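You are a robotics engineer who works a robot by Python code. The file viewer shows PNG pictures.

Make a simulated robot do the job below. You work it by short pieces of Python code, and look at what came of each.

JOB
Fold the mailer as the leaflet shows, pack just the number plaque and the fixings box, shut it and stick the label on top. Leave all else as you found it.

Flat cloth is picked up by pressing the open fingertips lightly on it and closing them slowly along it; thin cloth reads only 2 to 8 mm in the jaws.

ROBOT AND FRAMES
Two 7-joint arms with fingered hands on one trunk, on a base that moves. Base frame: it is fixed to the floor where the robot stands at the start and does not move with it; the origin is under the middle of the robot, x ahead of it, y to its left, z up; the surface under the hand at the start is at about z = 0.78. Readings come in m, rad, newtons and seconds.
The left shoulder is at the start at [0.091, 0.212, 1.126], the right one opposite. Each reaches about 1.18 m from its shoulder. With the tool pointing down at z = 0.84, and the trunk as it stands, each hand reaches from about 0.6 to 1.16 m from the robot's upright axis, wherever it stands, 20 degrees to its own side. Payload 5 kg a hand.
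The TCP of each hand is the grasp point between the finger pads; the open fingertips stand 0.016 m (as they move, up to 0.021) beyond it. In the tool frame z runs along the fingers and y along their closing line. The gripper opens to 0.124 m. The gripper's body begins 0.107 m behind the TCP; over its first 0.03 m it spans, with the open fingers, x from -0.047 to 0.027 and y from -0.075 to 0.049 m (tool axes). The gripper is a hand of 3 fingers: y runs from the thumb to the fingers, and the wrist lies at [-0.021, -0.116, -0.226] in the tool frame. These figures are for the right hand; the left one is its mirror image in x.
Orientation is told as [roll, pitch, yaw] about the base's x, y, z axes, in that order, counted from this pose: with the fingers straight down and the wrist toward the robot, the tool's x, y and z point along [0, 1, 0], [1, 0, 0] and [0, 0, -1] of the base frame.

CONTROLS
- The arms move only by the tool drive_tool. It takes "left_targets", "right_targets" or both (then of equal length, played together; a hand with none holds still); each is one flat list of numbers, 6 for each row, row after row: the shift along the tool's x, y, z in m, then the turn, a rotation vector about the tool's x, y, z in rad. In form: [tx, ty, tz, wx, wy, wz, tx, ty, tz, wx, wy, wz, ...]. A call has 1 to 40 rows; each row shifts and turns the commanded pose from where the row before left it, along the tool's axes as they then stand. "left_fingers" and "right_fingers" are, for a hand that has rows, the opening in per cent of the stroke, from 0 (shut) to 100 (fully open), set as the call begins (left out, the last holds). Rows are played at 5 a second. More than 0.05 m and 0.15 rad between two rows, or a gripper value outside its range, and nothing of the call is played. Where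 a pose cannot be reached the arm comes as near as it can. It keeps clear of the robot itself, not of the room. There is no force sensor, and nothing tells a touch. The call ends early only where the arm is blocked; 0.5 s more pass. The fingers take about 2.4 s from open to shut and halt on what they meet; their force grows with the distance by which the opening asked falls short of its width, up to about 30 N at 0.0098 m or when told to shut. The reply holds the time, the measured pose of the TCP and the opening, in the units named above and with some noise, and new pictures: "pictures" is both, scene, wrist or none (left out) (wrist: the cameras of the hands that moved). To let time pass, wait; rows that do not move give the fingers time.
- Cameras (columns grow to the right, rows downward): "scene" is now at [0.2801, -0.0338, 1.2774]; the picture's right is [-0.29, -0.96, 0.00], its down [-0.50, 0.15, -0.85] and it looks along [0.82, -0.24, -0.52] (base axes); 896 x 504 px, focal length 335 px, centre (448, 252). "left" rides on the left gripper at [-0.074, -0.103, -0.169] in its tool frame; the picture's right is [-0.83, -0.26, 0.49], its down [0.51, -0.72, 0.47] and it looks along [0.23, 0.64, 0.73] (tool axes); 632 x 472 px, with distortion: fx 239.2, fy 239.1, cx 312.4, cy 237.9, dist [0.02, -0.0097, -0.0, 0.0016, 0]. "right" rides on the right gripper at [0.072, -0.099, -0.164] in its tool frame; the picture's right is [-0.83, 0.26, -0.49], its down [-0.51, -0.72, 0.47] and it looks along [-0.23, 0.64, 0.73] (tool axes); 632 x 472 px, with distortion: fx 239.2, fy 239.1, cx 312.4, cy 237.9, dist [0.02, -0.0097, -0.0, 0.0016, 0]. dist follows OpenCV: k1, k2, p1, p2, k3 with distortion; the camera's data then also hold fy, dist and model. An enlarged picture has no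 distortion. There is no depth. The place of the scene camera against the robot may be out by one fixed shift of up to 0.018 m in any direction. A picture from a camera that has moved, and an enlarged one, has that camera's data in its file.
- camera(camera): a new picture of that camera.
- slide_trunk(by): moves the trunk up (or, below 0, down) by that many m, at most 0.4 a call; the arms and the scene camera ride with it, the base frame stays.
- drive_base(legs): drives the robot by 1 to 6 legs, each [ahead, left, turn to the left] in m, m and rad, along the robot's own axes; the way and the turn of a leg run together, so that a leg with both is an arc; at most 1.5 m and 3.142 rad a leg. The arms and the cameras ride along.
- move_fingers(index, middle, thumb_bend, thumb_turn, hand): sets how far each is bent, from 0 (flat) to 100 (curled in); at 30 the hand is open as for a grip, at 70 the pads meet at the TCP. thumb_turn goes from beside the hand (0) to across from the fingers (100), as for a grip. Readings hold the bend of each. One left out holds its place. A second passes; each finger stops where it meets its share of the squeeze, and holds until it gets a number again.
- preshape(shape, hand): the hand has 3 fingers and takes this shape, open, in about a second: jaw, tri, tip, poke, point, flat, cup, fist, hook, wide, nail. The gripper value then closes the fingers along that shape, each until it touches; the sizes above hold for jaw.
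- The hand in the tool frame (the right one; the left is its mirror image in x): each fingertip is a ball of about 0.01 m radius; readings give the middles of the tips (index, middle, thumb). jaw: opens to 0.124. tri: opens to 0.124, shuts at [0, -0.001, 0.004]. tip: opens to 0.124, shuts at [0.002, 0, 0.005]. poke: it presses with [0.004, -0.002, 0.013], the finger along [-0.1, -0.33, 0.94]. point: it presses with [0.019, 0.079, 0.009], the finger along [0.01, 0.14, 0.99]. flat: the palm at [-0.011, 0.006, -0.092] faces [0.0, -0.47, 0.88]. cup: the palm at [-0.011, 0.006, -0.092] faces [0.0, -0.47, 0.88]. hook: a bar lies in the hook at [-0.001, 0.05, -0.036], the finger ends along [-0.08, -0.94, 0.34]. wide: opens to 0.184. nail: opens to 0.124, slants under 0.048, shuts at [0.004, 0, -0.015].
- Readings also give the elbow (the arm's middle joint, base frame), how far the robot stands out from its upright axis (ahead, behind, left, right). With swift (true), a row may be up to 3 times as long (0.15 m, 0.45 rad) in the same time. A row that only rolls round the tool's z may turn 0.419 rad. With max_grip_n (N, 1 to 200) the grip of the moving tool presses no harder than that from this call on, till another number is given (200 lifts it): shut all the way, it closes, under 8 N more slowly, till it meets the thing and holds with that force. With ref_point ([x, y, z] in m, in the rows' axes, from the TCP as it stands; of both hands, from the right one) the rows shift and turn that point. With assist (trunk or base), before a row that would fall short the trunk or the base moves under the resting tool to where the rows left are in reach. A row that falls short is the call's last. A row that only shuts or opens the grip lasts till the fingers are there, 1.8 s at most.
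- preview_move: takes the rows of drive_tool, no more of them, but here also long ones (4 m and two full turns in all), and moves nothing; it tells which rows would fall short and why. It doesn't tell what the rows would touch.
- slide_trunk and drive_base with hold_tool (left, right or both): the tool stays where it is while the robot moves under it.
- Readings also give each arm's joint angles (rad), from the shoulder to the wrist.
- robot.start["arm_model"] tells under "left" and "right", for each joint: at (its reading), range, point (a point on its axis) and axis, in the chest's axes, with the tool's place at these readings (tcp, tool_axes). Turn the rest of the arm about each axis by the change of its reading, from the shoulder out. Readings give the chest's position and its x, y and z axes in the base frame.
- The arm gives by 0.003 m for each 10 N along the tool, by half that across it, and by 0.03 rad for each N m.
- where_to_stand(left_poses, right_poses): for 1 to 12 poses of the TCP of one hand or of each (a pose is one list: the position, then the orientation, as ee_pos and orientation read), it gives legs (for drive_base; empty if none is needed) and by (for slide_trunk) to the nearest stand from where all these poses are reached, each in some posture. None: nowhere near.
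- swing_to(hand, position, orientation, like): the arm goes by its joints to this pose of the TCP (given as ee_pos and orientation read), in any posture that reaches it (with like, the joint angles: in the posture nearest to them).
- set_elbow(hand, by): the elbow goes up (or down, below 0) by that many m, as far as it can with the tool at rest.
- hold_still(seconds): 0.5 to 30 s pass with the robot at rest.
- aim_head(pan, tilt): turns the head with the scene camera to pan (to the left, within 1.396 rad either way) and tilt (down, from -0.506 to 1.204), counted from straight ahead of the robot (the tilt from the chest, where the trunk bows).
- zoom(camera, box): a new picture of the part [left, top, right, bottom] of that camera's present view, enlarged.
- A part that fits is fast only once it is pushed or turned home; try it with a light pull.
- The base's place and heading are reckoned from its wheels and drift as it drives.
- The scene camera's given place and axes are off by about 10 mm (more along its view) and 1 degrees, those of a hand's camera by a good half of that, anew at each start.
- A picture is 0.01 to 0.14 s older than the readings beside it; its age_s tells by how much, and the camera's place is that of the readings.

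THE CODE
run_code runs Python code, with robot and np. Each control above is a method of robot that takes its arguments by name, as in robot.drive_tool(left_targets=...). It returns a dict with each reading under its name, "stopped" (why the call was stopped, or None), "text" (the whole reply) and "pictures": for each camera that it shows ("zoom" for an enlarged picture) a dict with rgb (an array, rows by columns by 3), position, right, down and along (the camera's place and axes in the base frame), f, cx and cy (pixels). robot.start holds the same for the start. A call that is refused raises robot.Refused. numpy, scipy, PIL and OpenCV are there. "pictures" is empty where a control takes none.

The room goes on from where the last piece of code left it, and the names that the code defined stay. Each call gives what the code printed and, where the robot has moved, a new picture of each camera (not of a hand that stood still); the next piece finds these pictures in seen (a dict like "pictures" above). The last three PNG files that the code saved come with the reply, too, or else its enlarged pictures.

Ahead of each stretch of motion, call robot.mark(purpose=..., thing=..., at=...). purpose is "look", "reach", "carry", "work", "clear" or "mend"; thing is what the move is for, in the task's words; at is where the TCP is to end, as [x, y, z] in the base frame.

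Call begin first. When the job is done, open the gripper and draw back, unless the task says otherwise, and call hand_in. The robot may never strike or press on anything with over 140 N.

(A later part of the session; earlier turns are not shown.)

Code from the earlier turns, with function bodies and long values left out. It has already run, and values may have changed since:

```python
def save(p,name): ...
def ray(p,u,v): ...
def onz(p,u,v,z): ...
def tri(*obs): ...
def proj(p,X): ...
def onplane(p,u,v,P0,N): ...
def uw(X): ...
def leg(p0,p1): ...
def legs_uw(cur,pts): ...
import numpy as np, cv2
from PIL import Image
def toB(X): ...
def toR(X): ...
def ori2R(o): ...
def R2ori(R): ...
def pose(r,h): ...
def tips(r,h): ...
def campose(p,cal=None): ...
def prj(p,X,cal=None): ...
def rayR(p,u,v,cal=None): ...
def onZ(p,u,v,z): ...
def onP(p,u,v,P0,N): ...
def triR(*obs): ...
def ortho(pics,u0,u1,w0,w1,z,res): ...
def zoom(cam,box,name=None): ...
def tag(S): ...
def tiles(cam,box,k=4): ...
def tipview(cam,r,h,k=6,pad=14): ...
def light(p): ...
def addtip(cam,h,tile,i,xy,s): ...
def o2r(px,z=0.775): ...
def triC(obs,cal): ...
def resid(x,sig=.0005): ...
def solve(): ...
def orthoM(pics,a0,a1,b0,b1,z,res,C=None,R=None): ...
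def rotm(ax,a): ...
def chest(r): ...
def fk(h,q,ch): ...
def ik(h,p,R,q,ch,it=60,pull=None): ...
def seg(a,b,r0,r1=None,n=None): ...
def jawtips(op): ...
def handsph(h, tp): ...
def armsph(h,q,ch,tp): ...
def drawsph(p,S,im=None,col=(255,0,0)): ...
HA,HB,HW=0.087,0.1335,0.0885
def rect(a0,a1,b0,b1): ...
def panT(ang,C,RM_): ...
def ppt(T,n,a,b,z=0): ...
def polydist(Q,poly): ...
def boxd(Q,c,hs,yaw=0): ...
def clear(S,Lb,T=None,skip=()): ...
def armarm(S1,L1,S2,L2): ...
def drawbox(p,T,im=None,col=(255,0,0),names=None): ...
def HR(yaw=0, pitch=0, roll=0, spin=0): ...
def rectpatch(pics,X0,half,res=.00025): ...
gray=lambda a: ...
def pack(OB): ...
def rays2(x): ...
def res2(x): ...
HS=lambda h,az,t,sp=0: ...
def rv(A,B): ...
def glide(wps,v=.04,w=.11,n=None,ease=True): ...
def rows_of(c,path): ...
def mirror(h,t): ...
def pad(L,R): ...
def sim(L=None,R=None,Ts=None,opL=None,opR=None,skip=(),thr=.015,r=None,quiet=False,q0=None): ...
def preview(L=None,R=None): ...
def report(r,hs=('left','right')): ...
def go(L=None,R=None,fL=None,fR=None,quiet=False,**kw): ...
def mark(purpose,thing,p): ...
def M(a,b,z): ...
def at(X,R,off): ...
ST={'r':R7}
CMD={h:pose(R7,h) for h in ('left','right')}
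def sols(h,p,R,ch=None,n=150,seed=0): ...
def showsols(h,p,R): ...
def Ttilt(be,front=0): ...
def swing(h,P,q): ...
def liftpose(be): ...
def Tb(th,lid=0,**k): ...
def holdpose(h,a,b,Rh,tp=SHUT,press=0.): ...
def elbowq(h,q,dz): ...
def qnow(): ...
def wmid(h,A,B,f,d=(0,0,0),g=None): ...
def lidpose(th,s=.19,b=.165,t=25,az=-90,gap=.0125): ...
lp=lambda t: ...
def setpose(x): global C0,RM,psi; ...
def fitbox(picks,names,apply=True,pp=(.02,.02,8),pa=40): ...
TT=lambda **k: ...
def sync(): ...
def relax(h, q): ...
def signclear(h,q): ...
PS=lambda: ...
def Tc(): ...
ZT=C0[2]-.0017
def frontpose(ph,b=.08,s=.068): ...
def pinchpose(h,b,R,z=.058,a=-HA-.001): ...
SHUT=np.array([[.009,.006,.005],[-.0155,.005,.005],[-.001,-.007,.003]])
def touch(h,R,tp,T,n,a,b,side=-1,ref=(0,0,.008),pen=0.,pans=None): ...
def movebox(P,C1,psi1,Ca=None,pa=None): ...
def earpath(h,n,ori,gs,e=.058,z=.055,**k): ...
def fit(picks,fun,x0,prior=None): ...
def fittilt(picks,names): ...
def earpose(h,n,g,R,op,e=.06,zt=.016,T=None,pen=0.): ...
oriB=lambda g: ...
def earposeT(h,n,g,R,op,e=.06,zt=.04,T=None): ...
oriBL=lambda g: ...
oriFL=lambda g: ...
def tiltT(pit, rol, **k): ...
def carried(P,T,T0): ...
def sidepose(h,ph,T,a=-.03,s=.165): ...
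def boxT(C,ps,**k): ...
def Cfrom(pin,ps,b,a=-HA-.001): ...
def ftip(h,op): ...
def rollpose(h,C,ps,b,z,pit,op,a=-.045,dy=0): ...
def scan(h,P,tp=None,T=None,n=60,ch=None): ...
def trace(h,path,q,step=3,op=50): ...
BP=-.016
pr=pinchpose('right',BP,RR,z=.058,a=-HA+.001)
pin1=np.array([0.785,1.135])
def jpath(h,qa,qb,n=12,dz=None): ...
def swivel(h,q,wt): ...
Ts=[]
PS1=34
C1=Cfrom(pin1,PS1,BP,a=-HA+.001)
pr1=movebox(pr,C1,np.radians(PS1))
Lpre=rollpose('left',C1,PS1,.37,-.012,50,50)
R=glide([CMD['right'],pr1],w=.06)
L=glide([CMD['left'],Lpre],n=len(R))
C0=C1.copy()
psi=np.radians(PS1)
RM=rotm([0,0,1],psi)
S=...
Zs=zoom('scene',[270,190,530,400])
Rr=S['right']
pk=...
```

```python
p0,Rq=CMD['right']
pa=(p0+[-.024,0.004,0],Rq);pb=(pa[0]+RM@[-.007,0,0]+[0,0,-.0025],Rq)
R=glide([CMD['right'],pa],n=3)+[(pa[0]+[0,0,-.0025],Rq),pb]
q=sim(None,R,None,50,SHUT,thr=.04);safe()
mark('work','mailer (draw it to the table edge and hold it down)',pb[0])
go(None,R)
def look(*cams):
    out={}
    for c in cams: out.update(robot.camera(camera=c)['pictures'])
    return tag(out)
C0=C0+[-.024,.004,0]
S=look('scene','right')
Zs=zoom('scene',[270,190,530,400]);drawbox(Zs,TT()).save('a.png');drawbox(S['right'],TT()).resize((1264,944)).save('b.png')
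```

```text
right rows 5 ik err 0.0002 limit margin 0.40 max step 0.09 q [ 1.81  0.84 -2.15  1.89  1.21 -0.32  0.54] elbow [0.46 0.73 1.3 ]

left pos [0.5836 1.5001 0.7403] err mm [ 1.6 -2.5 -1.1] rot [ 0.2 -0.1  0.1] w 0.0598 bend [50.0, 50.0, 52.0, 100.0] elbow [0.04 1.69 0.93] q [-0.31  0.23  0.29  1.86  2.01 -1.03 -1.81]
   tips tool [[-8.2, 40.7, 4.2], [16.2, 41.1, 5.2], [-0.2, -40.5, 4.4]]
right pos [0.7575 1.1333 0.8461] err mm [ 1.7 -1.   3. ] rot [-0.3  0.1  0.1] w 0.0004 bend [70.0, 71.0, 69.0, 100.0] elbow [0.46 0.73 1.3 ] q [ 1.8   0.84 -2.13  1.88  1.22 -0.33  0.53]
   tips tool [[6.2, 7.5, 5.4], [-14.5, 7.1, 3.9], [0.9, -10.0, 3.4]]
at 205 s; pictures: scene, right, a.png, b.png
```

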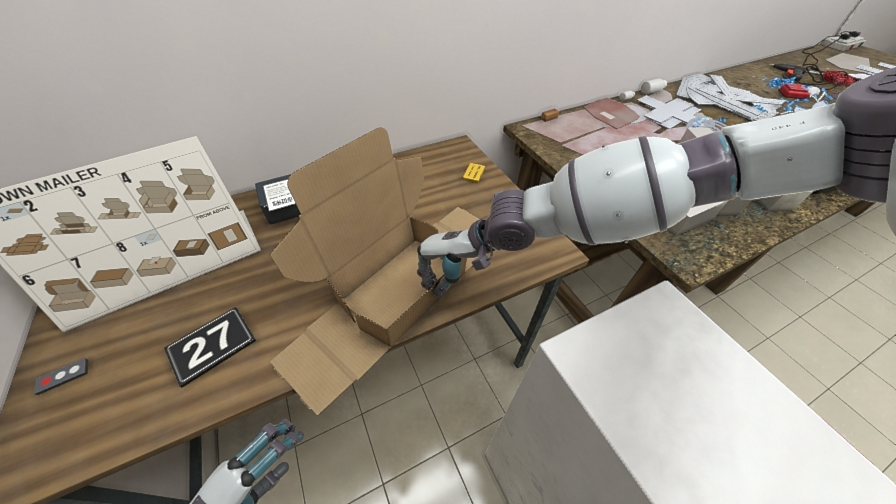

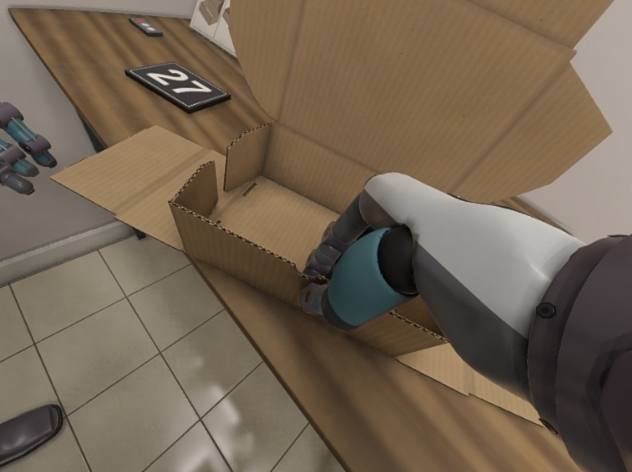

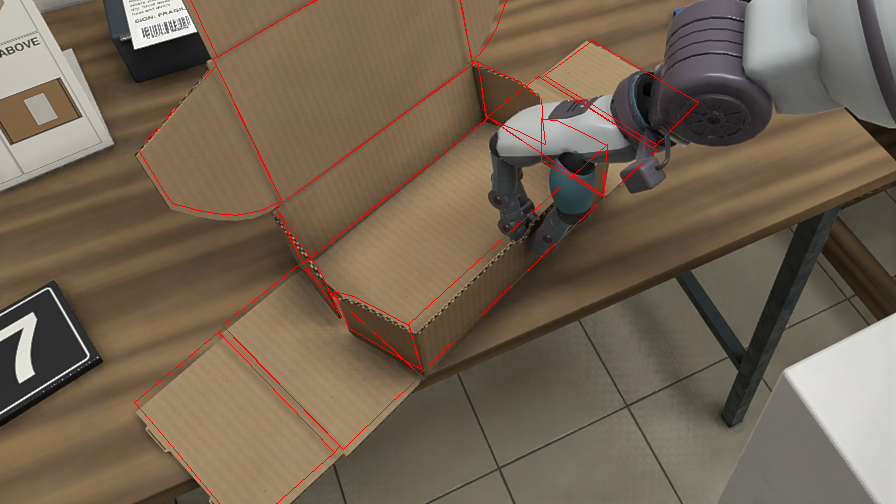

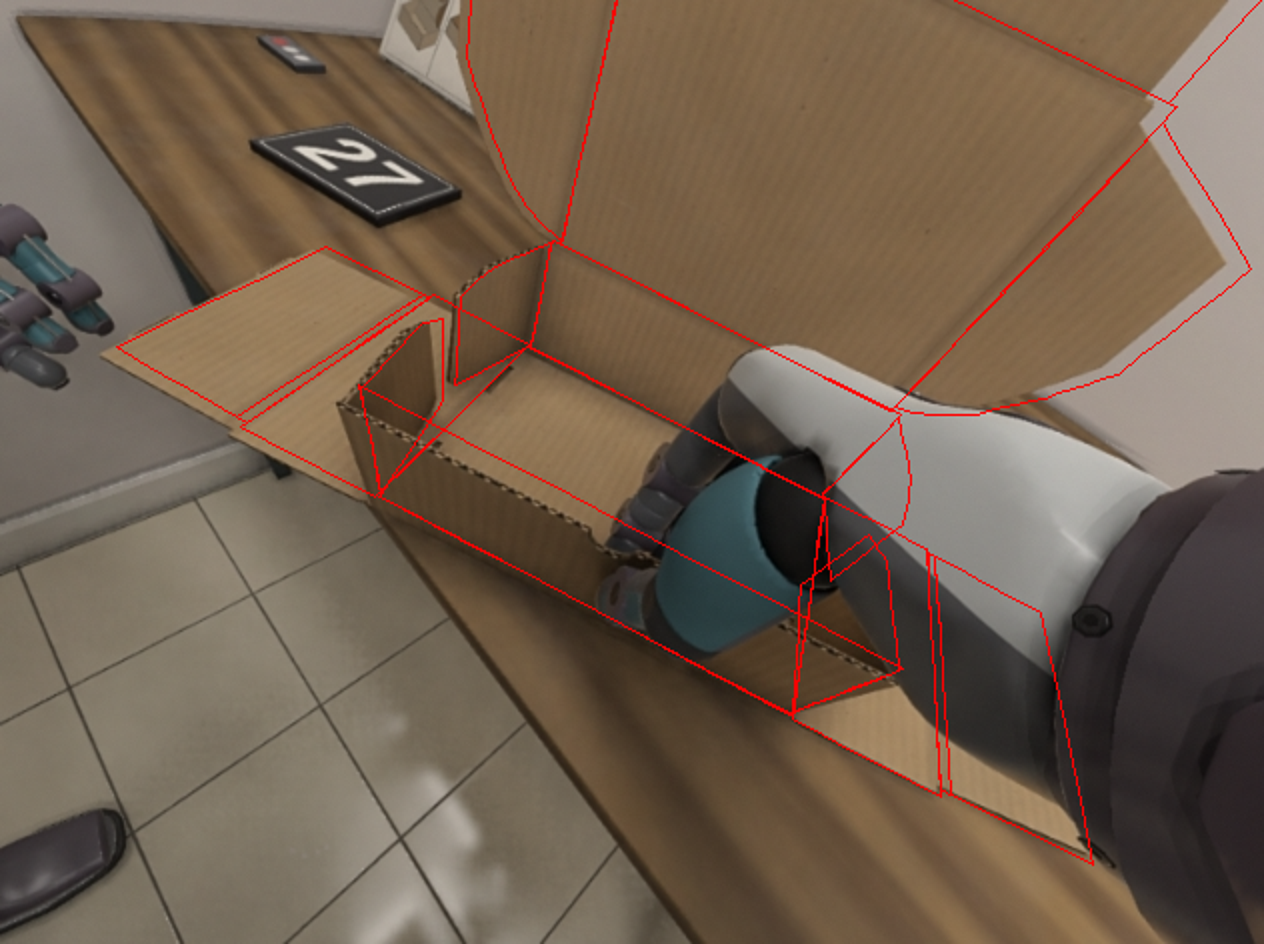

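```python
Rr=S['right']
pk=[(Zs,135,408,'innL',.0815,.316),(Zs,414,333,'front',-HA-HW,.1305),(Zs,275,212,'back',HA+HW,.1305),(Zs,472,65,'back',HA+HW,-.1305),(Zs,586,41,'innR',.0815,-.316),
(Rr,50,177.5,'innL',-.0815,.316),(Rr,157.5,125.5,'innL',.0815,.316),(Rr,170,202.5,'front',-HA-HW,.1305),(Rr,273,122.5,'back',HA+HW,.1305),(Rr,573,51.5,'lid',.345,-.1233),(Rr,395,360,'base',-HA,-.1305)]
fitbox(pk,['front','back','lid'],pp=(.03,.03,15))
def chain(h,b,z):
    # rough shape of the side panel for a fingertip centre at (b,z)
    s=h[0].upper();best=None
    for t in np.arange(0,262,2.):
        ph=min(t*.73,90) if t*.73<90 else 90;th=t-ph if t*.73>=90 else min(t-ph,33)
        T=panT({'out'+s:ph,'str'+s:th/2,'inn'+s:th/2},[0,0,0],np.eye(3));X=np.array([0,b if h=='left' else -b,z])
        d=(X-T['inn'+s][1])@T['inn'+s][0][:,2]
        if d<-.0115: return {'out'+s:ph,'str'+s:th/2,'inn'+s:th/2}
    return {'out'+s:90,'str'+s:90,'inn'+s:90}
def chainT(h,path,op):
    out=[]
    for P in path:
        X=(P[0]+P[1]@ftip(h,op)-C0)@RM;out.append(TT(**(chain(h,abs(X[1]),X[2]) if abs(X[1])<.32 else {})))
    return out
ROLL=[(.330,-.020,50,50),(.296,-.018,50,50),(.293,0.004,50,50),(.283,.045,49,50),(.255,.092,47,50),(.212,.128,44,50),(.16,.148,40,50),(.109,.147,32,50),(.083,.129,25,50),(.069,.1005,18,50),(.075,.069,12,42),(.092,.043,8,22),(.1165,.03,5,0)]
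W=[rollpose('left',C0,PS(),*x,a=-.047) for x in ROLL]
L=glide([CMD['left']]+W[:8],v=.025)
Ts=chainT('left',L,50)
q=sim(L,None,Ts,50,SHUT,thr=.03)
print([tuple(np.round(chain('left',b,z)[k]) for k in('outL','innL')) for b,z,_,_ in ROLL])
```

```text
fit [-0.0031  0.0008  1.0805 86.3395 85.1272 -6.8533] res mm [3.2 2.9 0.4 3.9 2.8 0.5 1.2 2.1 3.1 0.1 3.4]
C0 [0.8318 1.1895 0.7798] psi 27.6 {'back': 85.1, 'lid': -6.9, 'front': 86.3, 'flL': 0, 'efR': 94, 'ebR': 83, 'flR': -2, 'efL': 78.8, 'ebL': 79.7}
left rows 17 ik err 0.0002 limit margin 0.31 max step 0.15 q [ 0.2   0.42 -0.18  2.19  1.03 -0.92 -0.59] elbow [0.28 1.72 0.89]
L/fing/innL -12@3; R/tip/front -5@0; R/thumb/front -5@0; R/fing/front -1@0; L/tip/innL -0@9; L/tip/table 24@4; L/fing/table 28@4
[(np.float64(0.0), np.float64(0.0)), (np.float64(0.0), np.float64(0.0)), (np.float64(6.0), np.float64(1.0)), (np.float64(19.0), np.float64(4.0)), (np.float64(36.0), np.float64(7.0)), (np.float64(55.0), np.float64(10.0)), (np.float64(74.0), np.float64(14.0)), (np.int64(90), np.float64(18.0)), (np.int64(90), np.float64(33.0)), (np.int64(90), np.float64(48.0)), (np.int64(90), np.float64(63.0)), (np.int64(90), np.float64(78.0)), (np.int64(90), np.int64(90))]
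at 205 s; pictures: none, as the robot has not moved
```

```python
ROLL[0]=(.330,-.030,53,50);ROLL[1]=(.298,-.030,54,50);ROLL[2]=(.293,-.002,54,50);ROLL[3]=(.283,.045,51,50)
W=[rollpose('left',C0,PS(),*x,a=-.047) for x in ROLL]
L=glide([CMD['left']]+W[:8],v=.022)
q=sim(L,None,chainT('left',L,50),50,SHUT,thr=.02);safe()
mark('work','mailer left side wall (fold up)',W[7][0])
go(L,None)
S=look('scene','right')
Zs=zoom('scene',[250,170,510,380]);T=chainT('left',[W[7]],50)[0];drawbox(Zs,T,names=['base','front','back','outL','innL']).save('a.png');Image.fromarray(zoom('right',[60,0,400,254])['rgb']).save('b.png')
```

```text
left rows 19 ik err 0.0002 limit margin 0.31 max step 0.14 q [ 0.2   0.42 -0.18  2.19  1.03 -0.92 -0.59] elbow [0.28 1.72 0.89]
L/fing/innL -12@5; R/tip/front -5@0; R/thumb/front -5@0; R/fing/front -1@0; L/tip/innL -0@17
left pos [0.7184 1.2966 0.9136] err mm [ 0.2 -0.3  2. ] rot [-0.  -0.1  0.1] w 0.0615 bend [51.0, 50.0, 50.0, 100.0] elbow [0.28 1.71 0.89] q [ 0.2   0.41 -0.17  2.2   1.03 -0.93 -0.59]
   tips tool [[-7.3, 39.6, 4.9], [15.7, 41.3, 4.5], [-0.7, -41.6, 4.0]]
right pos [0.7574 1.133  0.846 ] err mm [ 1.5 -1.3  2.9] rot [-0.2  0.1  0.1] w 0.0007 bend [71.0, 71.0, 69.0, 100.0] elbow [0.46 0.73 1.3 ] q [ 1.8   0.84 -2.13  1.88  1.22 -0.33  0.54]
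   tips tool [[7.1, 7.6, 4.6], [-14.5, 7.1, 3.9], [0.2, -9.9, 2.7]]
at 210 s; pictures: scene, left, a.png, b.png
```

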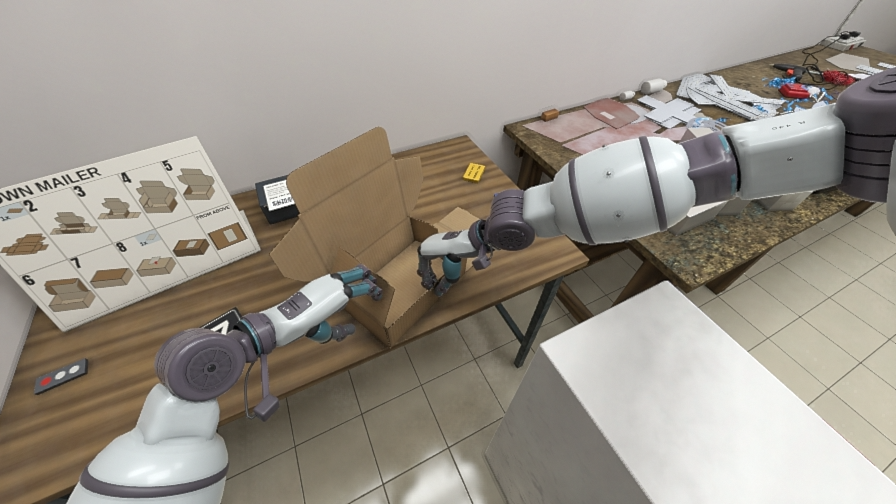

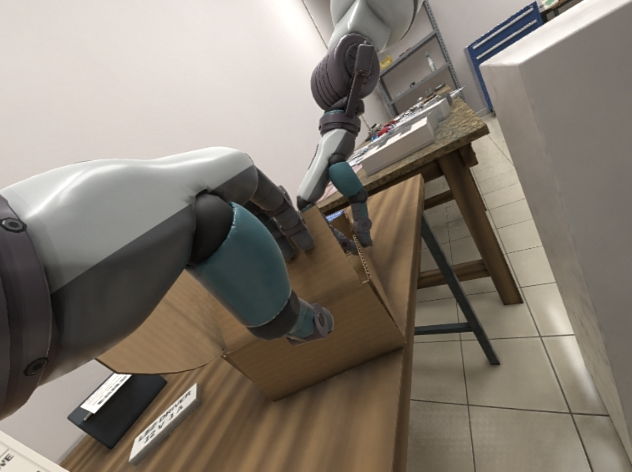

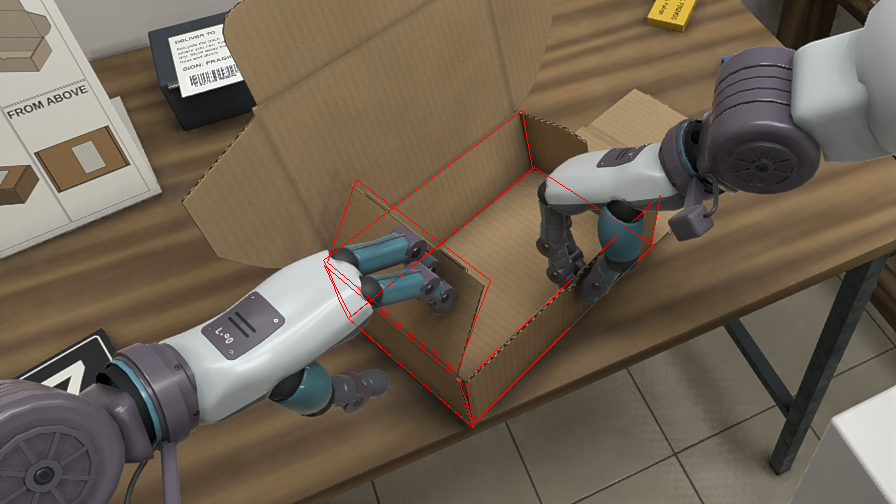

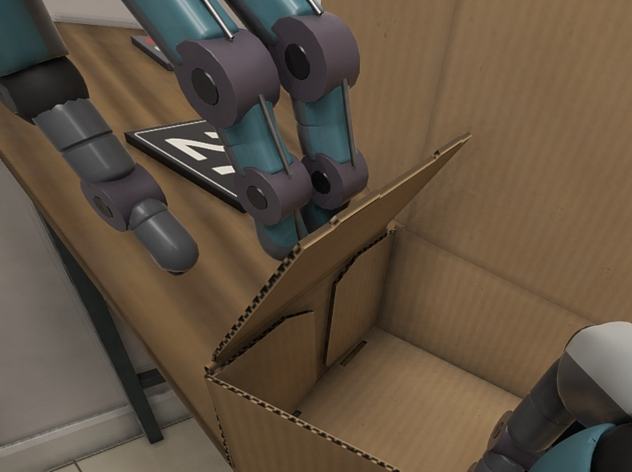

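```python
ROLL[10]=(.0675,.074,12,50)
W=[rollpose('left',C0,PS(),*x,a=-.045) for x in ROLL]
L=glide([CMD['left']]+W[8:11],v=.018)
q=sim(L,None,chainT('left',L,50),50,SHUT,thr=.02);safe()
mark('work','mailer left inner wall (roll over)',W[10][0])
go(L,None)
S=look('scene','right')
Zs=zoom('scene',[290,210,490,370]);T=chainT('left',[W[10]],50)[0];drawbox(Zs,T,names=['base','front','back','outL','innL']).save('a.png');Image.fromarray(zoom('right',[100,60,400,284])['rgb']).save('b.png')
```

```text
left rows 7 ik err 0.0001 limit margin 0.32 max step 0.07 q [ 0.39  0.35 -0.35  2.08  0.72 -1.22 -0.38] elbow [0.36 1.67 0.89]
R/tip/front -5@0; R/thumb/front -4@0; L/tip/efL -3@4; R/fing/front -2@0; L/thumb/efL -0@5; L/tip/innL -0@2; L/tip/outL 3@4; L/thumb/outL 6@5; L/tip/strL 6@3; L/thumb/strL 7@4; L/fing/innL 10@5; L/thumb/innL 14@3
left pos [0.739  1.2653 0.8531] err mm [1.  1.7 0.3] rot [-0.   0.  -0.1] w 0.062 bend [50.0, 50.0, 50.0, 100.0] elbow [0.35 1.66 0.89] q [ 0.39  0.35 -0.35  2.08  0.72 -1.23 -0.39]
   tips tool [[-8.8, 40.5, 4.5], [15.9, 41.3, 5.3], [-0.7, -41.6, 4.0]]
right pos [0.7574 1.1329 0.846 ] err mm [ 1.6 -1.4  2.9] rot [-0.2  0.1  0.1] w 0.0007 bend [71.0, 71.0, 69.0, 100.0] elbow [0.46 0.72 1.3 ] q [ 1.81  0.84 -2.13  1.88  1.22 -0.33  0.54]
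   tips tool [[7.1, 7.6, 4.6], [-14.5, 7.1, 3.9], [0.2, -9.9, 2.7]]
at 212 s; pictures: scene, left, a.png, b.png
```

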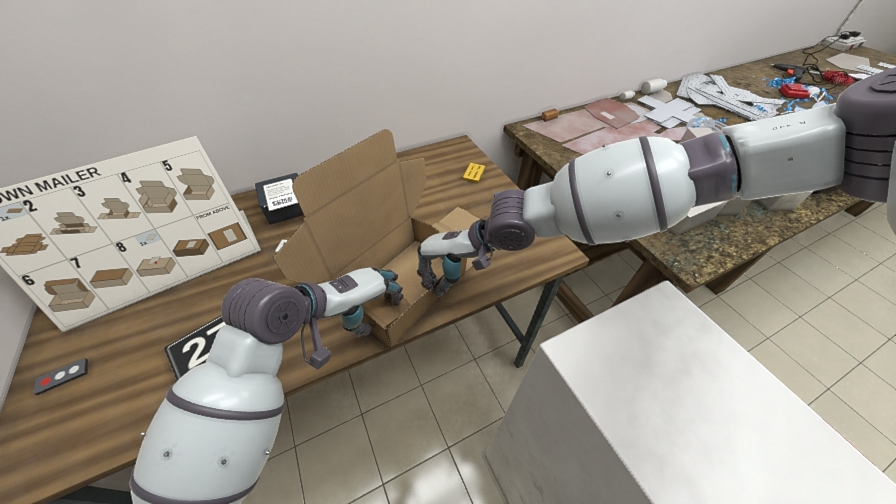

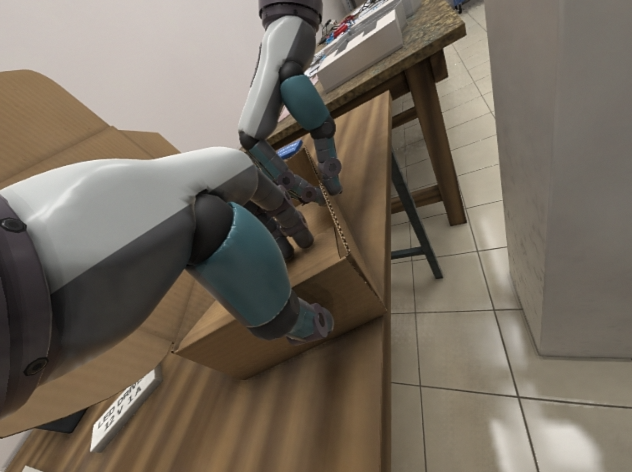

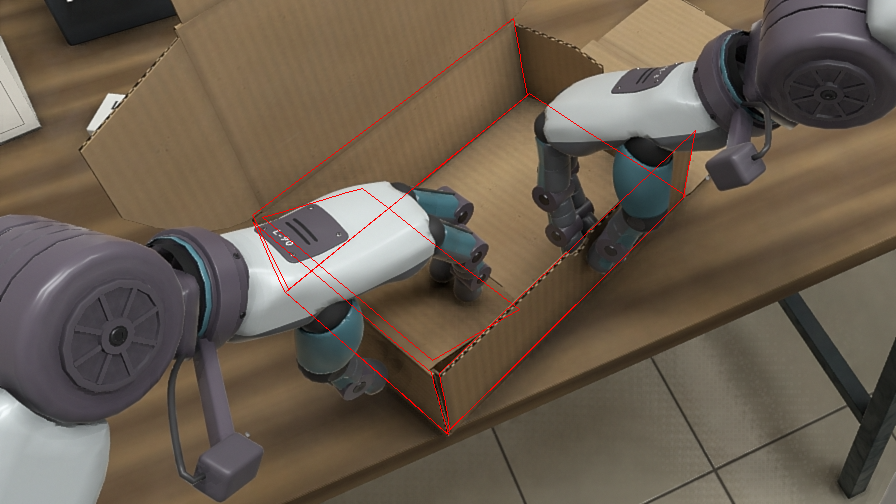

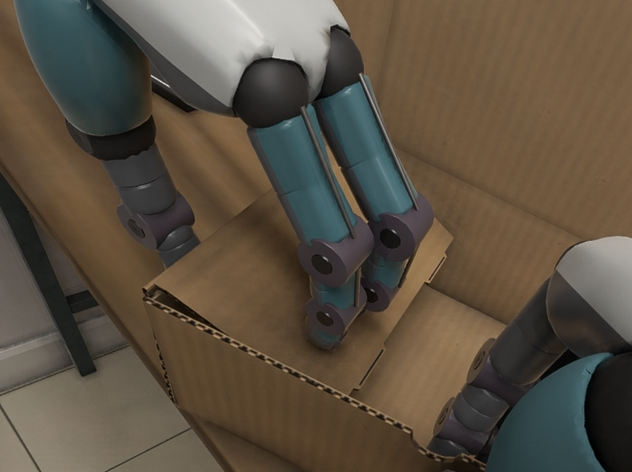

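```python
def squeeze_poses(h,a=-.045):
    sg=1 if h=='left' else -1
    P1=rollpose(h,C0,PS(),.0925,.046,7,26,a=a)
    P2=rollpose(h,C0,PS(),.1205,.031,2,0,a=a)
    return P1,P2
P1,P2=squeeze_poses('left')
for P,o in((P1,26),(P2,4)):
    print(np.round((P[0]+mirror('left',jawtips(o))@P[1].T-C0)@RM,3))
L1=glide([CMD['left'],P1],n=4,ease=False);L2=glide([P1,P2],n=3,ease=False)
q=sim(L1+L2,None,TT(outL=90,strL=90,innL=90),[45,38,32,26,20,12,5],SHUT,thr=.012);safe()
mark('work','mailer left inner wall (tabs into slots)',P2[0])
go(L1,None,fL=26,quiet=True)
go(L2+[P2]*4,None,fL=0,max_grip_n=25)
S=look('scene','right')
Zs=zoom('scene',[310,230,470,360]);drawbox(Zs,TT(outL=90,strL=90,innL=90),names=['base','front','back']).save('a.png');Image.fromarray(zoom('right',[130,90,350,254])['rgb']).save('b.png')
```

```text
[[-0.057  0.093  0.049]
 [-0.033  0.093  0.049]
 [-0.049  0.146  0.044]]
[[-0.057  0.118  0.034]
 [-0.033  0.118  0.034]
 [-0.049  0.145  0.035]]
left rows 7 ik err 0.0001 limit margin 0.44 max step 0.02 q [ 0.42  0.36 -0.4   2.04  0.65 -1.35 -0.34] elbow [0.37 1.67 0.89]
R/tip/front -6@0; L/tip/efL -5@6; L/thumb/efL -4@6; R/thumb/front -3@0; R/fing/front -2@0; L/tip/innL -2@6; L/fing/innL -0@6; L/tip/outL 0@6; L/thumb/outL 2@6; L/fing/outL 8@6; L/thumb/innL 10@6; L/fing/efL 11@6
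left pos [0.7272 1.2814 0.8214] err mm [-0.5 -1.7  3.2] rot [-0.3 -0.2 -0.1] w 0.031 bend [60.0, 60.0, 62.0, 100.0] elbow [0.37 1.67 0.89] q [ 0.42  0.36 -0.4   2.05  0.65 -1.35 -0.33]
   tips tool [[-9.4, 24.8, 5.2], [16.4, 26.2, 3.9], [-0.1, -16.6, 0.8]]
right pos [0.7567 1.1355 0.8454] err mm [0.8 1.2 2.3] rot [-0.2  0.2  0.1] w 0.0006 bend [71.0, 71.0, 69.0, 100.0] elbow [0.46 0.73 1.3 ] q [ 1.8   0.84 -2.13  1.88  1.22 -0.33  0.54]
   tips tool [[7.1, 7.6, 4.6], [-14.5, 7.1, 3.9], [1.2, -9.9, 3.3]]
at 215 s; pictures: scene, left, a.png, b.png
```

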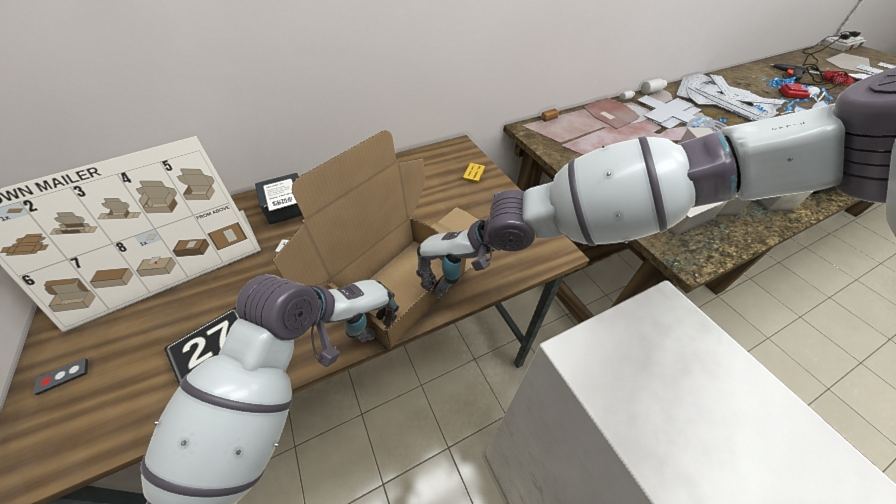

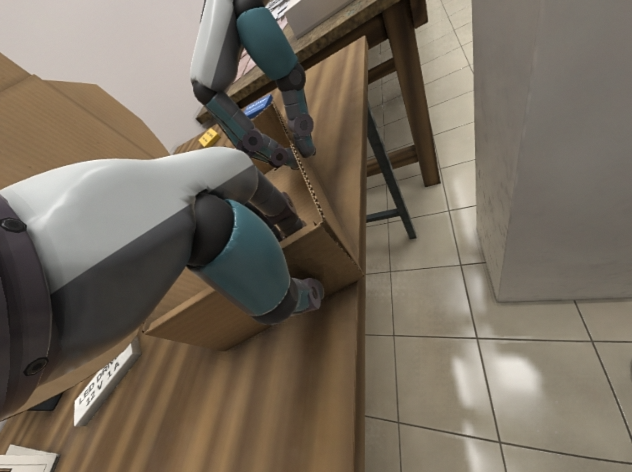

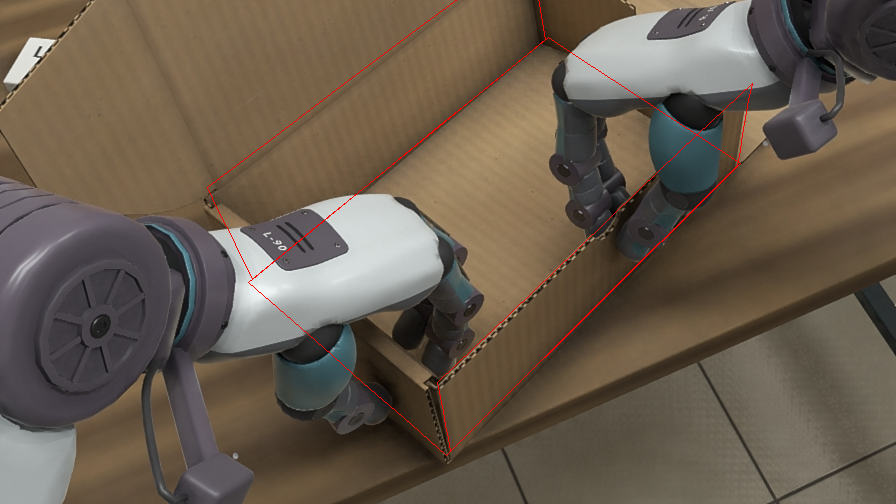

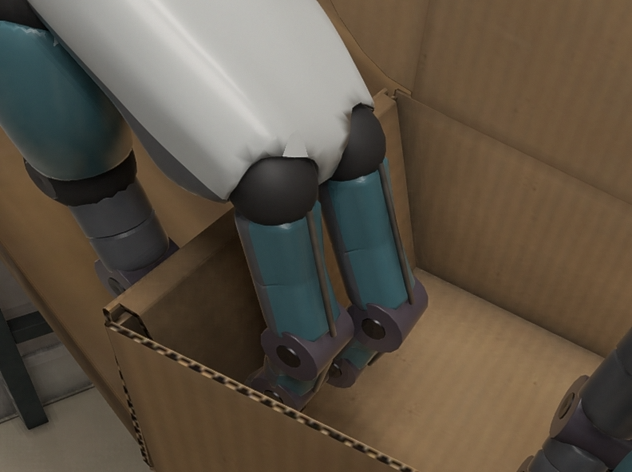

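```python
Za=zoom('right',[155,165,235,225]);Zb=zoom('right',[220,112,310,222]);Zc=zoom('left',[265,195,375,300])
Image.fromarray(Za['rgb']).save('a.png');Image.fromarray(Zb['rgb']).save('b.png');Image.fromarray(Zc['rgb']).save('c.png')
print(np.round((tips(ST['r'],'left')-C0)@RM,4))
print(ST['r']['text'])
```

```text
[[-0.0594  0.105   0.0374]
 [-0.0336  0.1037  0.0387]
 [-0.0501  0.1466  0.0401]]
clock: 214.8
left_ee_pos: [1.4065, 0.4389, 0.8214]
left_orientation: [-0.003, -0.04, -1.839]
left_gripper_width: 0.031
left_shape: jaw
left_bend: [60.0, 60.0, 62.0, 100.0]
left_fingertips: [[-0.0094, 0.0248, 0.0052], [0.0164, 0.0262, 0.0039], [-0.0001, -0.0166, 0.0008]]
left_joint angles: [0.417, 0.36, -0.403, 2.046, 0.649, -1.346, -0.333]
left_elbow: [1.409, 0.9665, 0.8908]
right_ee_pos: [1.3283, 0.3122, 0.8454]
right_orientation: [0.248, -0.003, -0.162]
right_gripper_width: 0.0006
right_shape: jaw
right_bend: [71.0, 71.0, 69.0, 100.0]
right_fingertips: [[0.0071, 0.0076, 0.0046], [-0.0145, 0.0071, 0.0039], [0.0012, -0.0099, 0.0033]]
right_joint angles: [1.805, 0.841, -2.133, 1.885, 1.218, -0.333, 0.538]
right_elbow: [0.8329, 0.2144, 1.297]
left joints allow a turn about the tool's z of: [3.491, -2.443]
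trunk travel left (down, up): [-0.519, 0.044]
robot x, y, heading: [1.0378, 0.8501, -0.921]
stands out: [0.677, 0.26, 0.452, 0.642]
chest position: [1.049, 0.8329, 1.3405]
chest axes: [[0.5829, -0.7624, -0.2809], [0.7944, 0.6074, 0.0001], [0.1705, -0.2232, 0.9597]]
head pan, tilt: [-0.251, 0.848]
at 215 s; pictures: a.png, b.png, c.png
```

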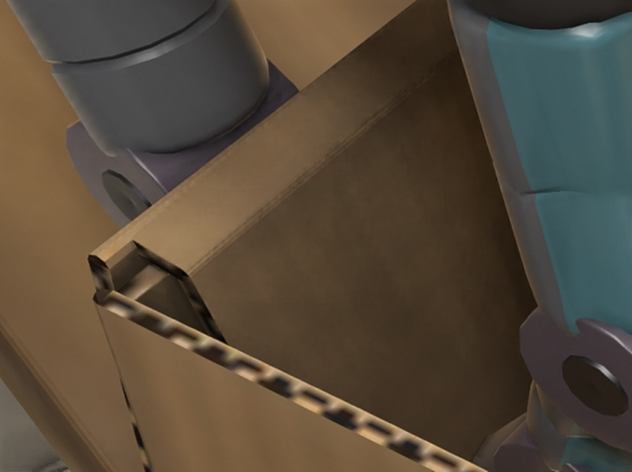

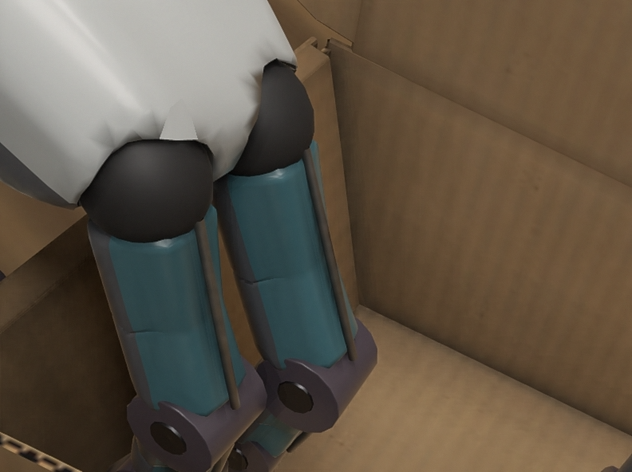

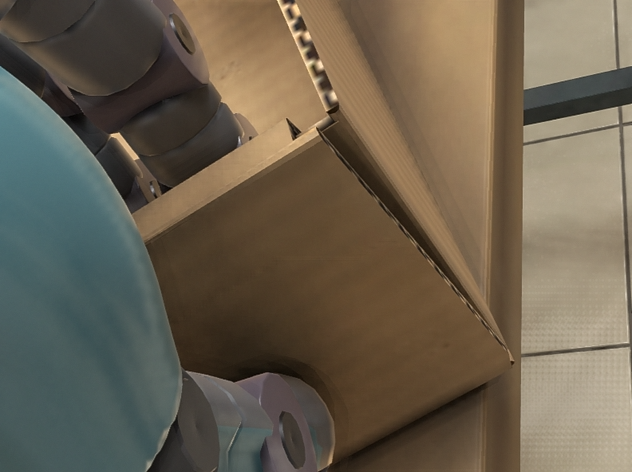

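```python
def onM(p,u,v,**k):
    (n,val),=k.items();i='abz'.index(n);P=np.zeros(3);P[i]=val
    return np.round((onP(p,u,v,M(*P),RM[:,i])-C0)@RM,4)
print('strip front outer',onM(Za,135,243,a=-.0845),'inner',onM(Za,187,274,a=-.0845),'inner wall edge',onM(Za,222,342,a=-.084),'outer top corner',onM(Za,92,257,a=-.0885))
print('back edge',[onM(Zb,*x,a=.0835) for x in((312,42),(330,58),(345,180),(358,310))])
print('foot',onM(Zb,302,438,z=0),onM(Zb,362,307,z=0))
T=TT(outL=90,strL=90,innL=90)
drawbox(Zb,T,names=['base','back','outL','strL','innL']).save('a.png');drawbox(Za,T,names=['front','outL','strL','innL']).save('b.png')
Zd=zoom('right',[225,175,295,228]);Image.fromarray(Zd['rgb']).save('c.png')
```

```text
strip front outer [-0.0845  0.1379  0.0844] inner [-0.0845  0.1314  0.0835] inner wall edge [-0.084   0.1289  0.0734] outer top corner [-0.0885  0.1401  0.084 ]
back edge [array([0.0835, 0.1382, 0.0883]), array([0.0835, 0.1317, 0.0861]), array([0.0835, 0.1202, 0.0477]), array([ 0.0835,  0.1066, -0.0024])]
foot [0.0135 0.0918 0.    ] [0.0833 0.1052 0.    ]
at 215 s; pictures: a.png, b.png, c.png
```

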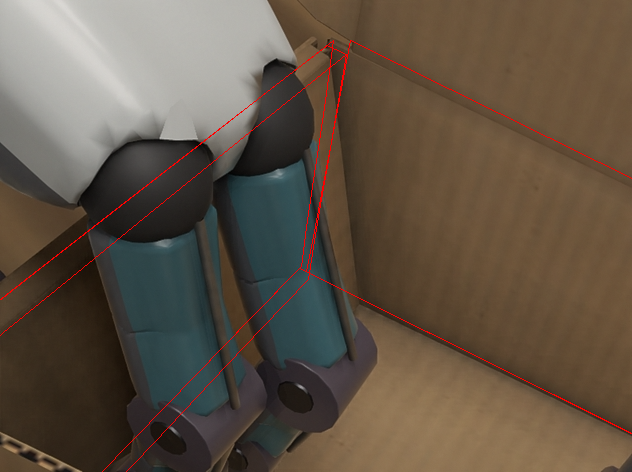

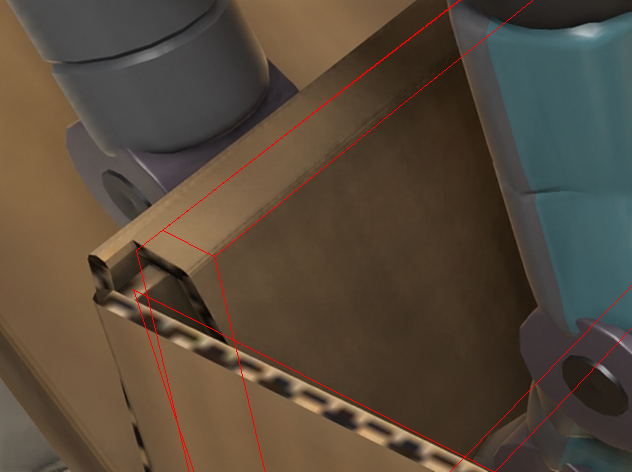

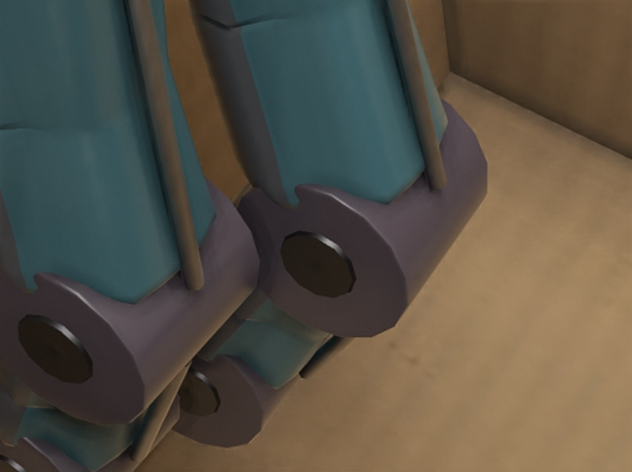

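```python
p,Rl=CMD['left'];th=np.array([0,-.008,.004]);X=p+Rl@th+[0,0,.0035]
Pa=at(X,HR(PS()-90,14,0),th)
L=glide([CMD['left'],Pa],n=5)+[Pa]*2
q=sim(L,None,None,15,SHUT,thr=.012);safe()
mark('work','mailer left inner wall (tabs into slots)',Pa[0])
go(L,None,fL=0,max_grip_n=40)
print(np.round((tips(ST['r'],'left')-C0)@RM,4))
Za=zoom('right',[155,165,235,225]);Zb=zoom('right',[190,100,330,230])
Image.fromarray(Za['rgb']).save('a.png');Image.fromarray(Zb['rgb']).save('b.png')
```

```text
left rows 7 ik err 0.0001 limit margin 0.45 max step 0.08 q [ 0.31  0.38 -0.32  2.07  0.77 -1.12 -0.45] elbow [0.32 1.69 0.89]

left pos [0.7282 1.2833 0.8229] err mm [ 0.9 -0.8 -0.3] rot [0.2 0.2 0.1] w 0.019 bend [66.0, 66.0, 65.0, 100.0] elbow [0.32 1.68 0.88] q [ 0.3   0.38 -0.32  2.06  0.76 -1.13 -0.46]
   tips tool [[-9.2, 16.7, 3.0], [16.4, 18.0, 2.9], [0.2, -10.8, 1.0]]
right pos [0.7591 1.1346 0.8463] err mm [3.3 0.4 3.2] rot [-0.2  0.1  0.1] w 0.0006 bend [71.0, 71.0, 69.0, 100.0] elbow [0.46 0.73 1.3 ] q [ 1.81  0.84 -2.13  1.88  1.22 -0.33  0.53]
   tips tool [[7.1, 7.6, 4.6], [-14.5, 7.1, 3.9], [0.1, -10.8, 2.9]]
[[-0.0575  0.1143  0.0441]
 [-0.0319  0.113   0.0447]
 [-0.0481  0.1415  0.0396]]
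at 217 s; pictures: scene, right, left, a.png, b.png
```

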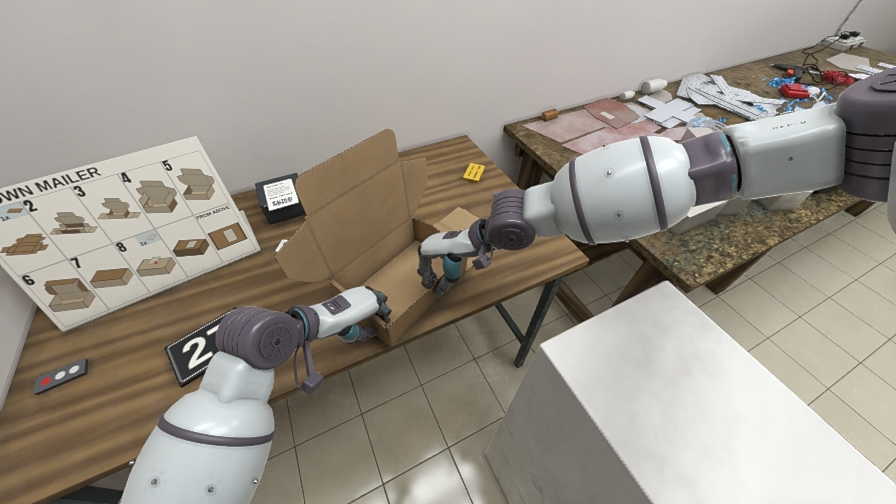

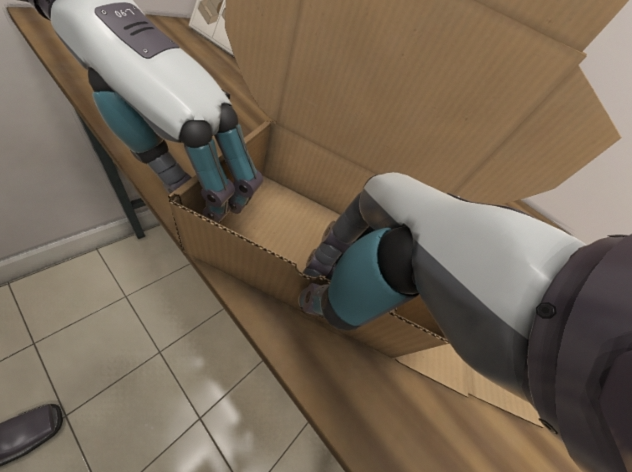

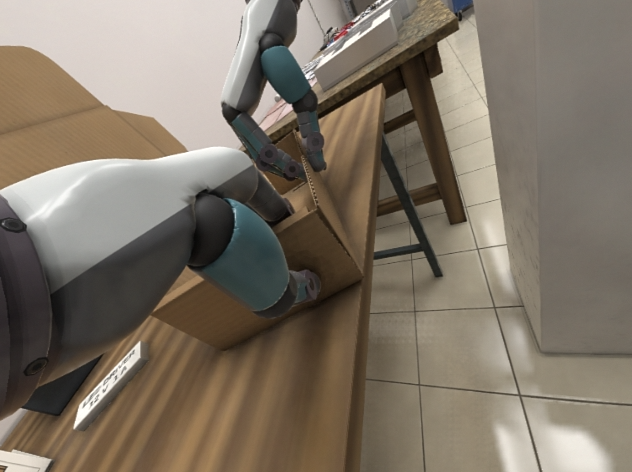

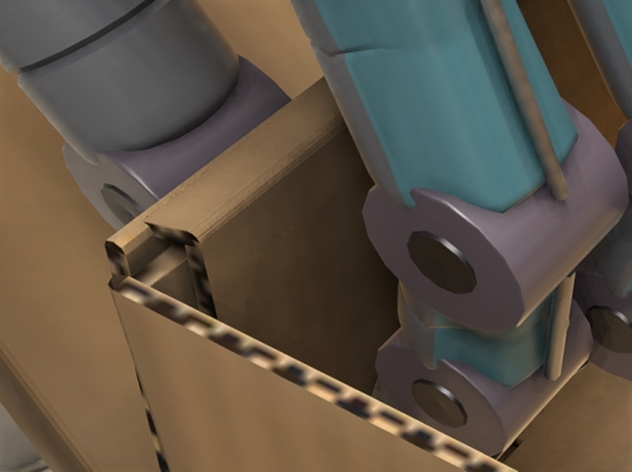

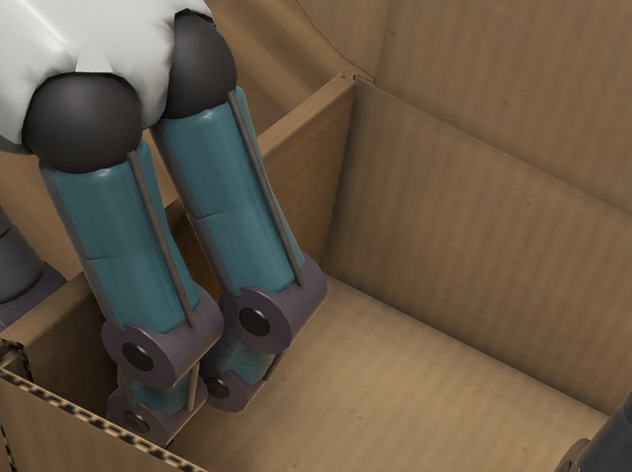

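```python
Zc=zoom('right',[205,195,255,232]);Zd=zoom('right',[235,150,295,195]);Ze=zoom('right',[245,108,295,146])
for z,n in((Zc,'a'),(Zd,'b'),(Ze,'c')): Image.fromarray(np.clip(z['rgb']*1.5,0,255).astype(np.uint8)).save(n+'.png')
print('strip front outer',onM(Za,150,225,a=-.0845),'inner',onM(Za,197,238,a=-.0845),'edge',onM(Za,210,315,a=-.084),'slot',onM(Za,515,445,z=0))
print('back edge',[onM(Zb,*x,a=.0835) for x in((343,74),(355,85),(340,180),(326,272))])
```

```text
strip front outer [-0.0845  0.1322  0.09  ] inner [-0.0845  0.126   0.0919] edge [-0.084   0.1269  0.0786] slot [-0.0285  0.1263  0.    ]
back edge [array([0.0835, 0.1311, 0.0928]), array([0.0835, 0.126 , 0.091 ]), array([0.0835, 0.1262, 0.0512]), array([0.0835, 0.1262, 0.0048])]
at 217 s; pictures: a.png, b.png, c.png
```

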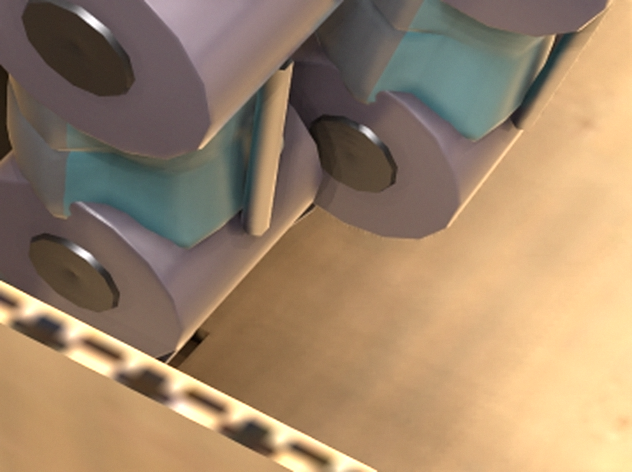

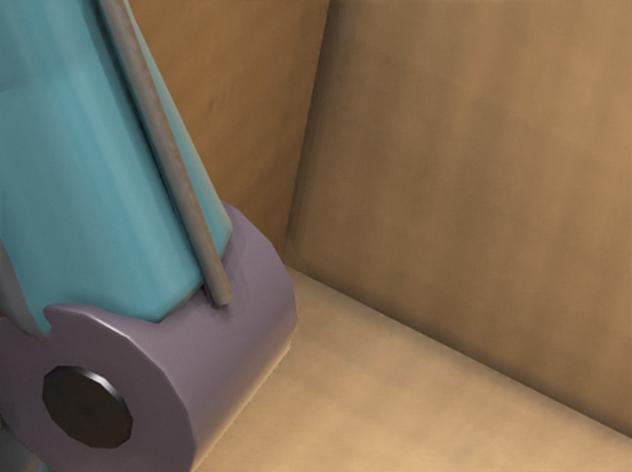

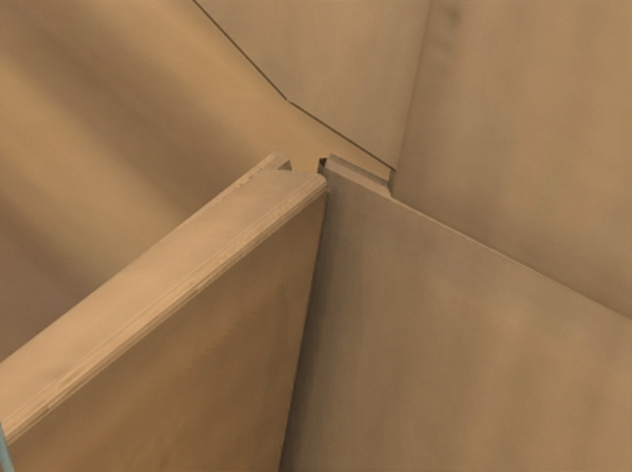

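```python
p,Rl=CMD['left'];md=np.array([0,.003,.004]);X=p+Rl@md+[0,0,-.005]
Pb=at(X,HR(PS()-90,1,0),md)
L=glide([CMD['left'],Pb],n=4)+[Pb]*3
q=sim(L,None,None,5,SHUT,thr=.012);safe()
mark('work','mailer left inner wall (tabs into slots)',Pb[0])
go(L,None)
print(np.round((tips(ST['r'],'left')-C0)@RM,4))
Za=zoom('right',[155,165,235,225]);Zb=zoom('right',[190,100,330,230])
Image.fromarray(Za['rgb']).save('a.png');Image.fromarray(Zb['rgb']).save('b.png')
```

```text
left rows 7 ik err 0.0000 limit margin 0.45 max step 0.09 q [ 0.42  0.35 -0.4   2.04  0.64 -1.37 -0.33] elbow [0.37 1.67 0.89]

left pos [0.7287 1.2845 0.8204] err mm [1.1 1.1 1.4] rot [-0.2  0.2 -0.3] w 0.0144 bend [69.0, 68.0, 67.0, 100.0] elbow [0.37 1.67 0.89] q [ 0.42  0.36 -0.4   2.04  0.64 -1.36 -0.33]
   tips tool [[-8.7, 13.3, 3.9], [15.4, 14.6, 1.8], [-0.9, -10.2, 1.0]]
right pos [0.758  1.1323 0.846 ] err mm [ 2.1 -1.9  2.9] rot [-0.2 -0.1  0.4] w 0.0003 bend [70.0, 71.0, 69.0, 100.0] elbow [0.46 0.73 1.3 ] q [ 1.8   0.84 -2.13  1.88  1.22 -0.33  0.54]
   tips tool [[10.1, 8.0, 5.2], [-14.5, 7.1, 3.9], [0.4, -10.0, 2.6]]
[[-0.0559  0.1186  0.037 ]
 [-0.0318  0.1175  0.0392]
 [-0.0482  0.1422  0.0394]]
at 219 s; pictures: scene, left, a.png, b.png
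```

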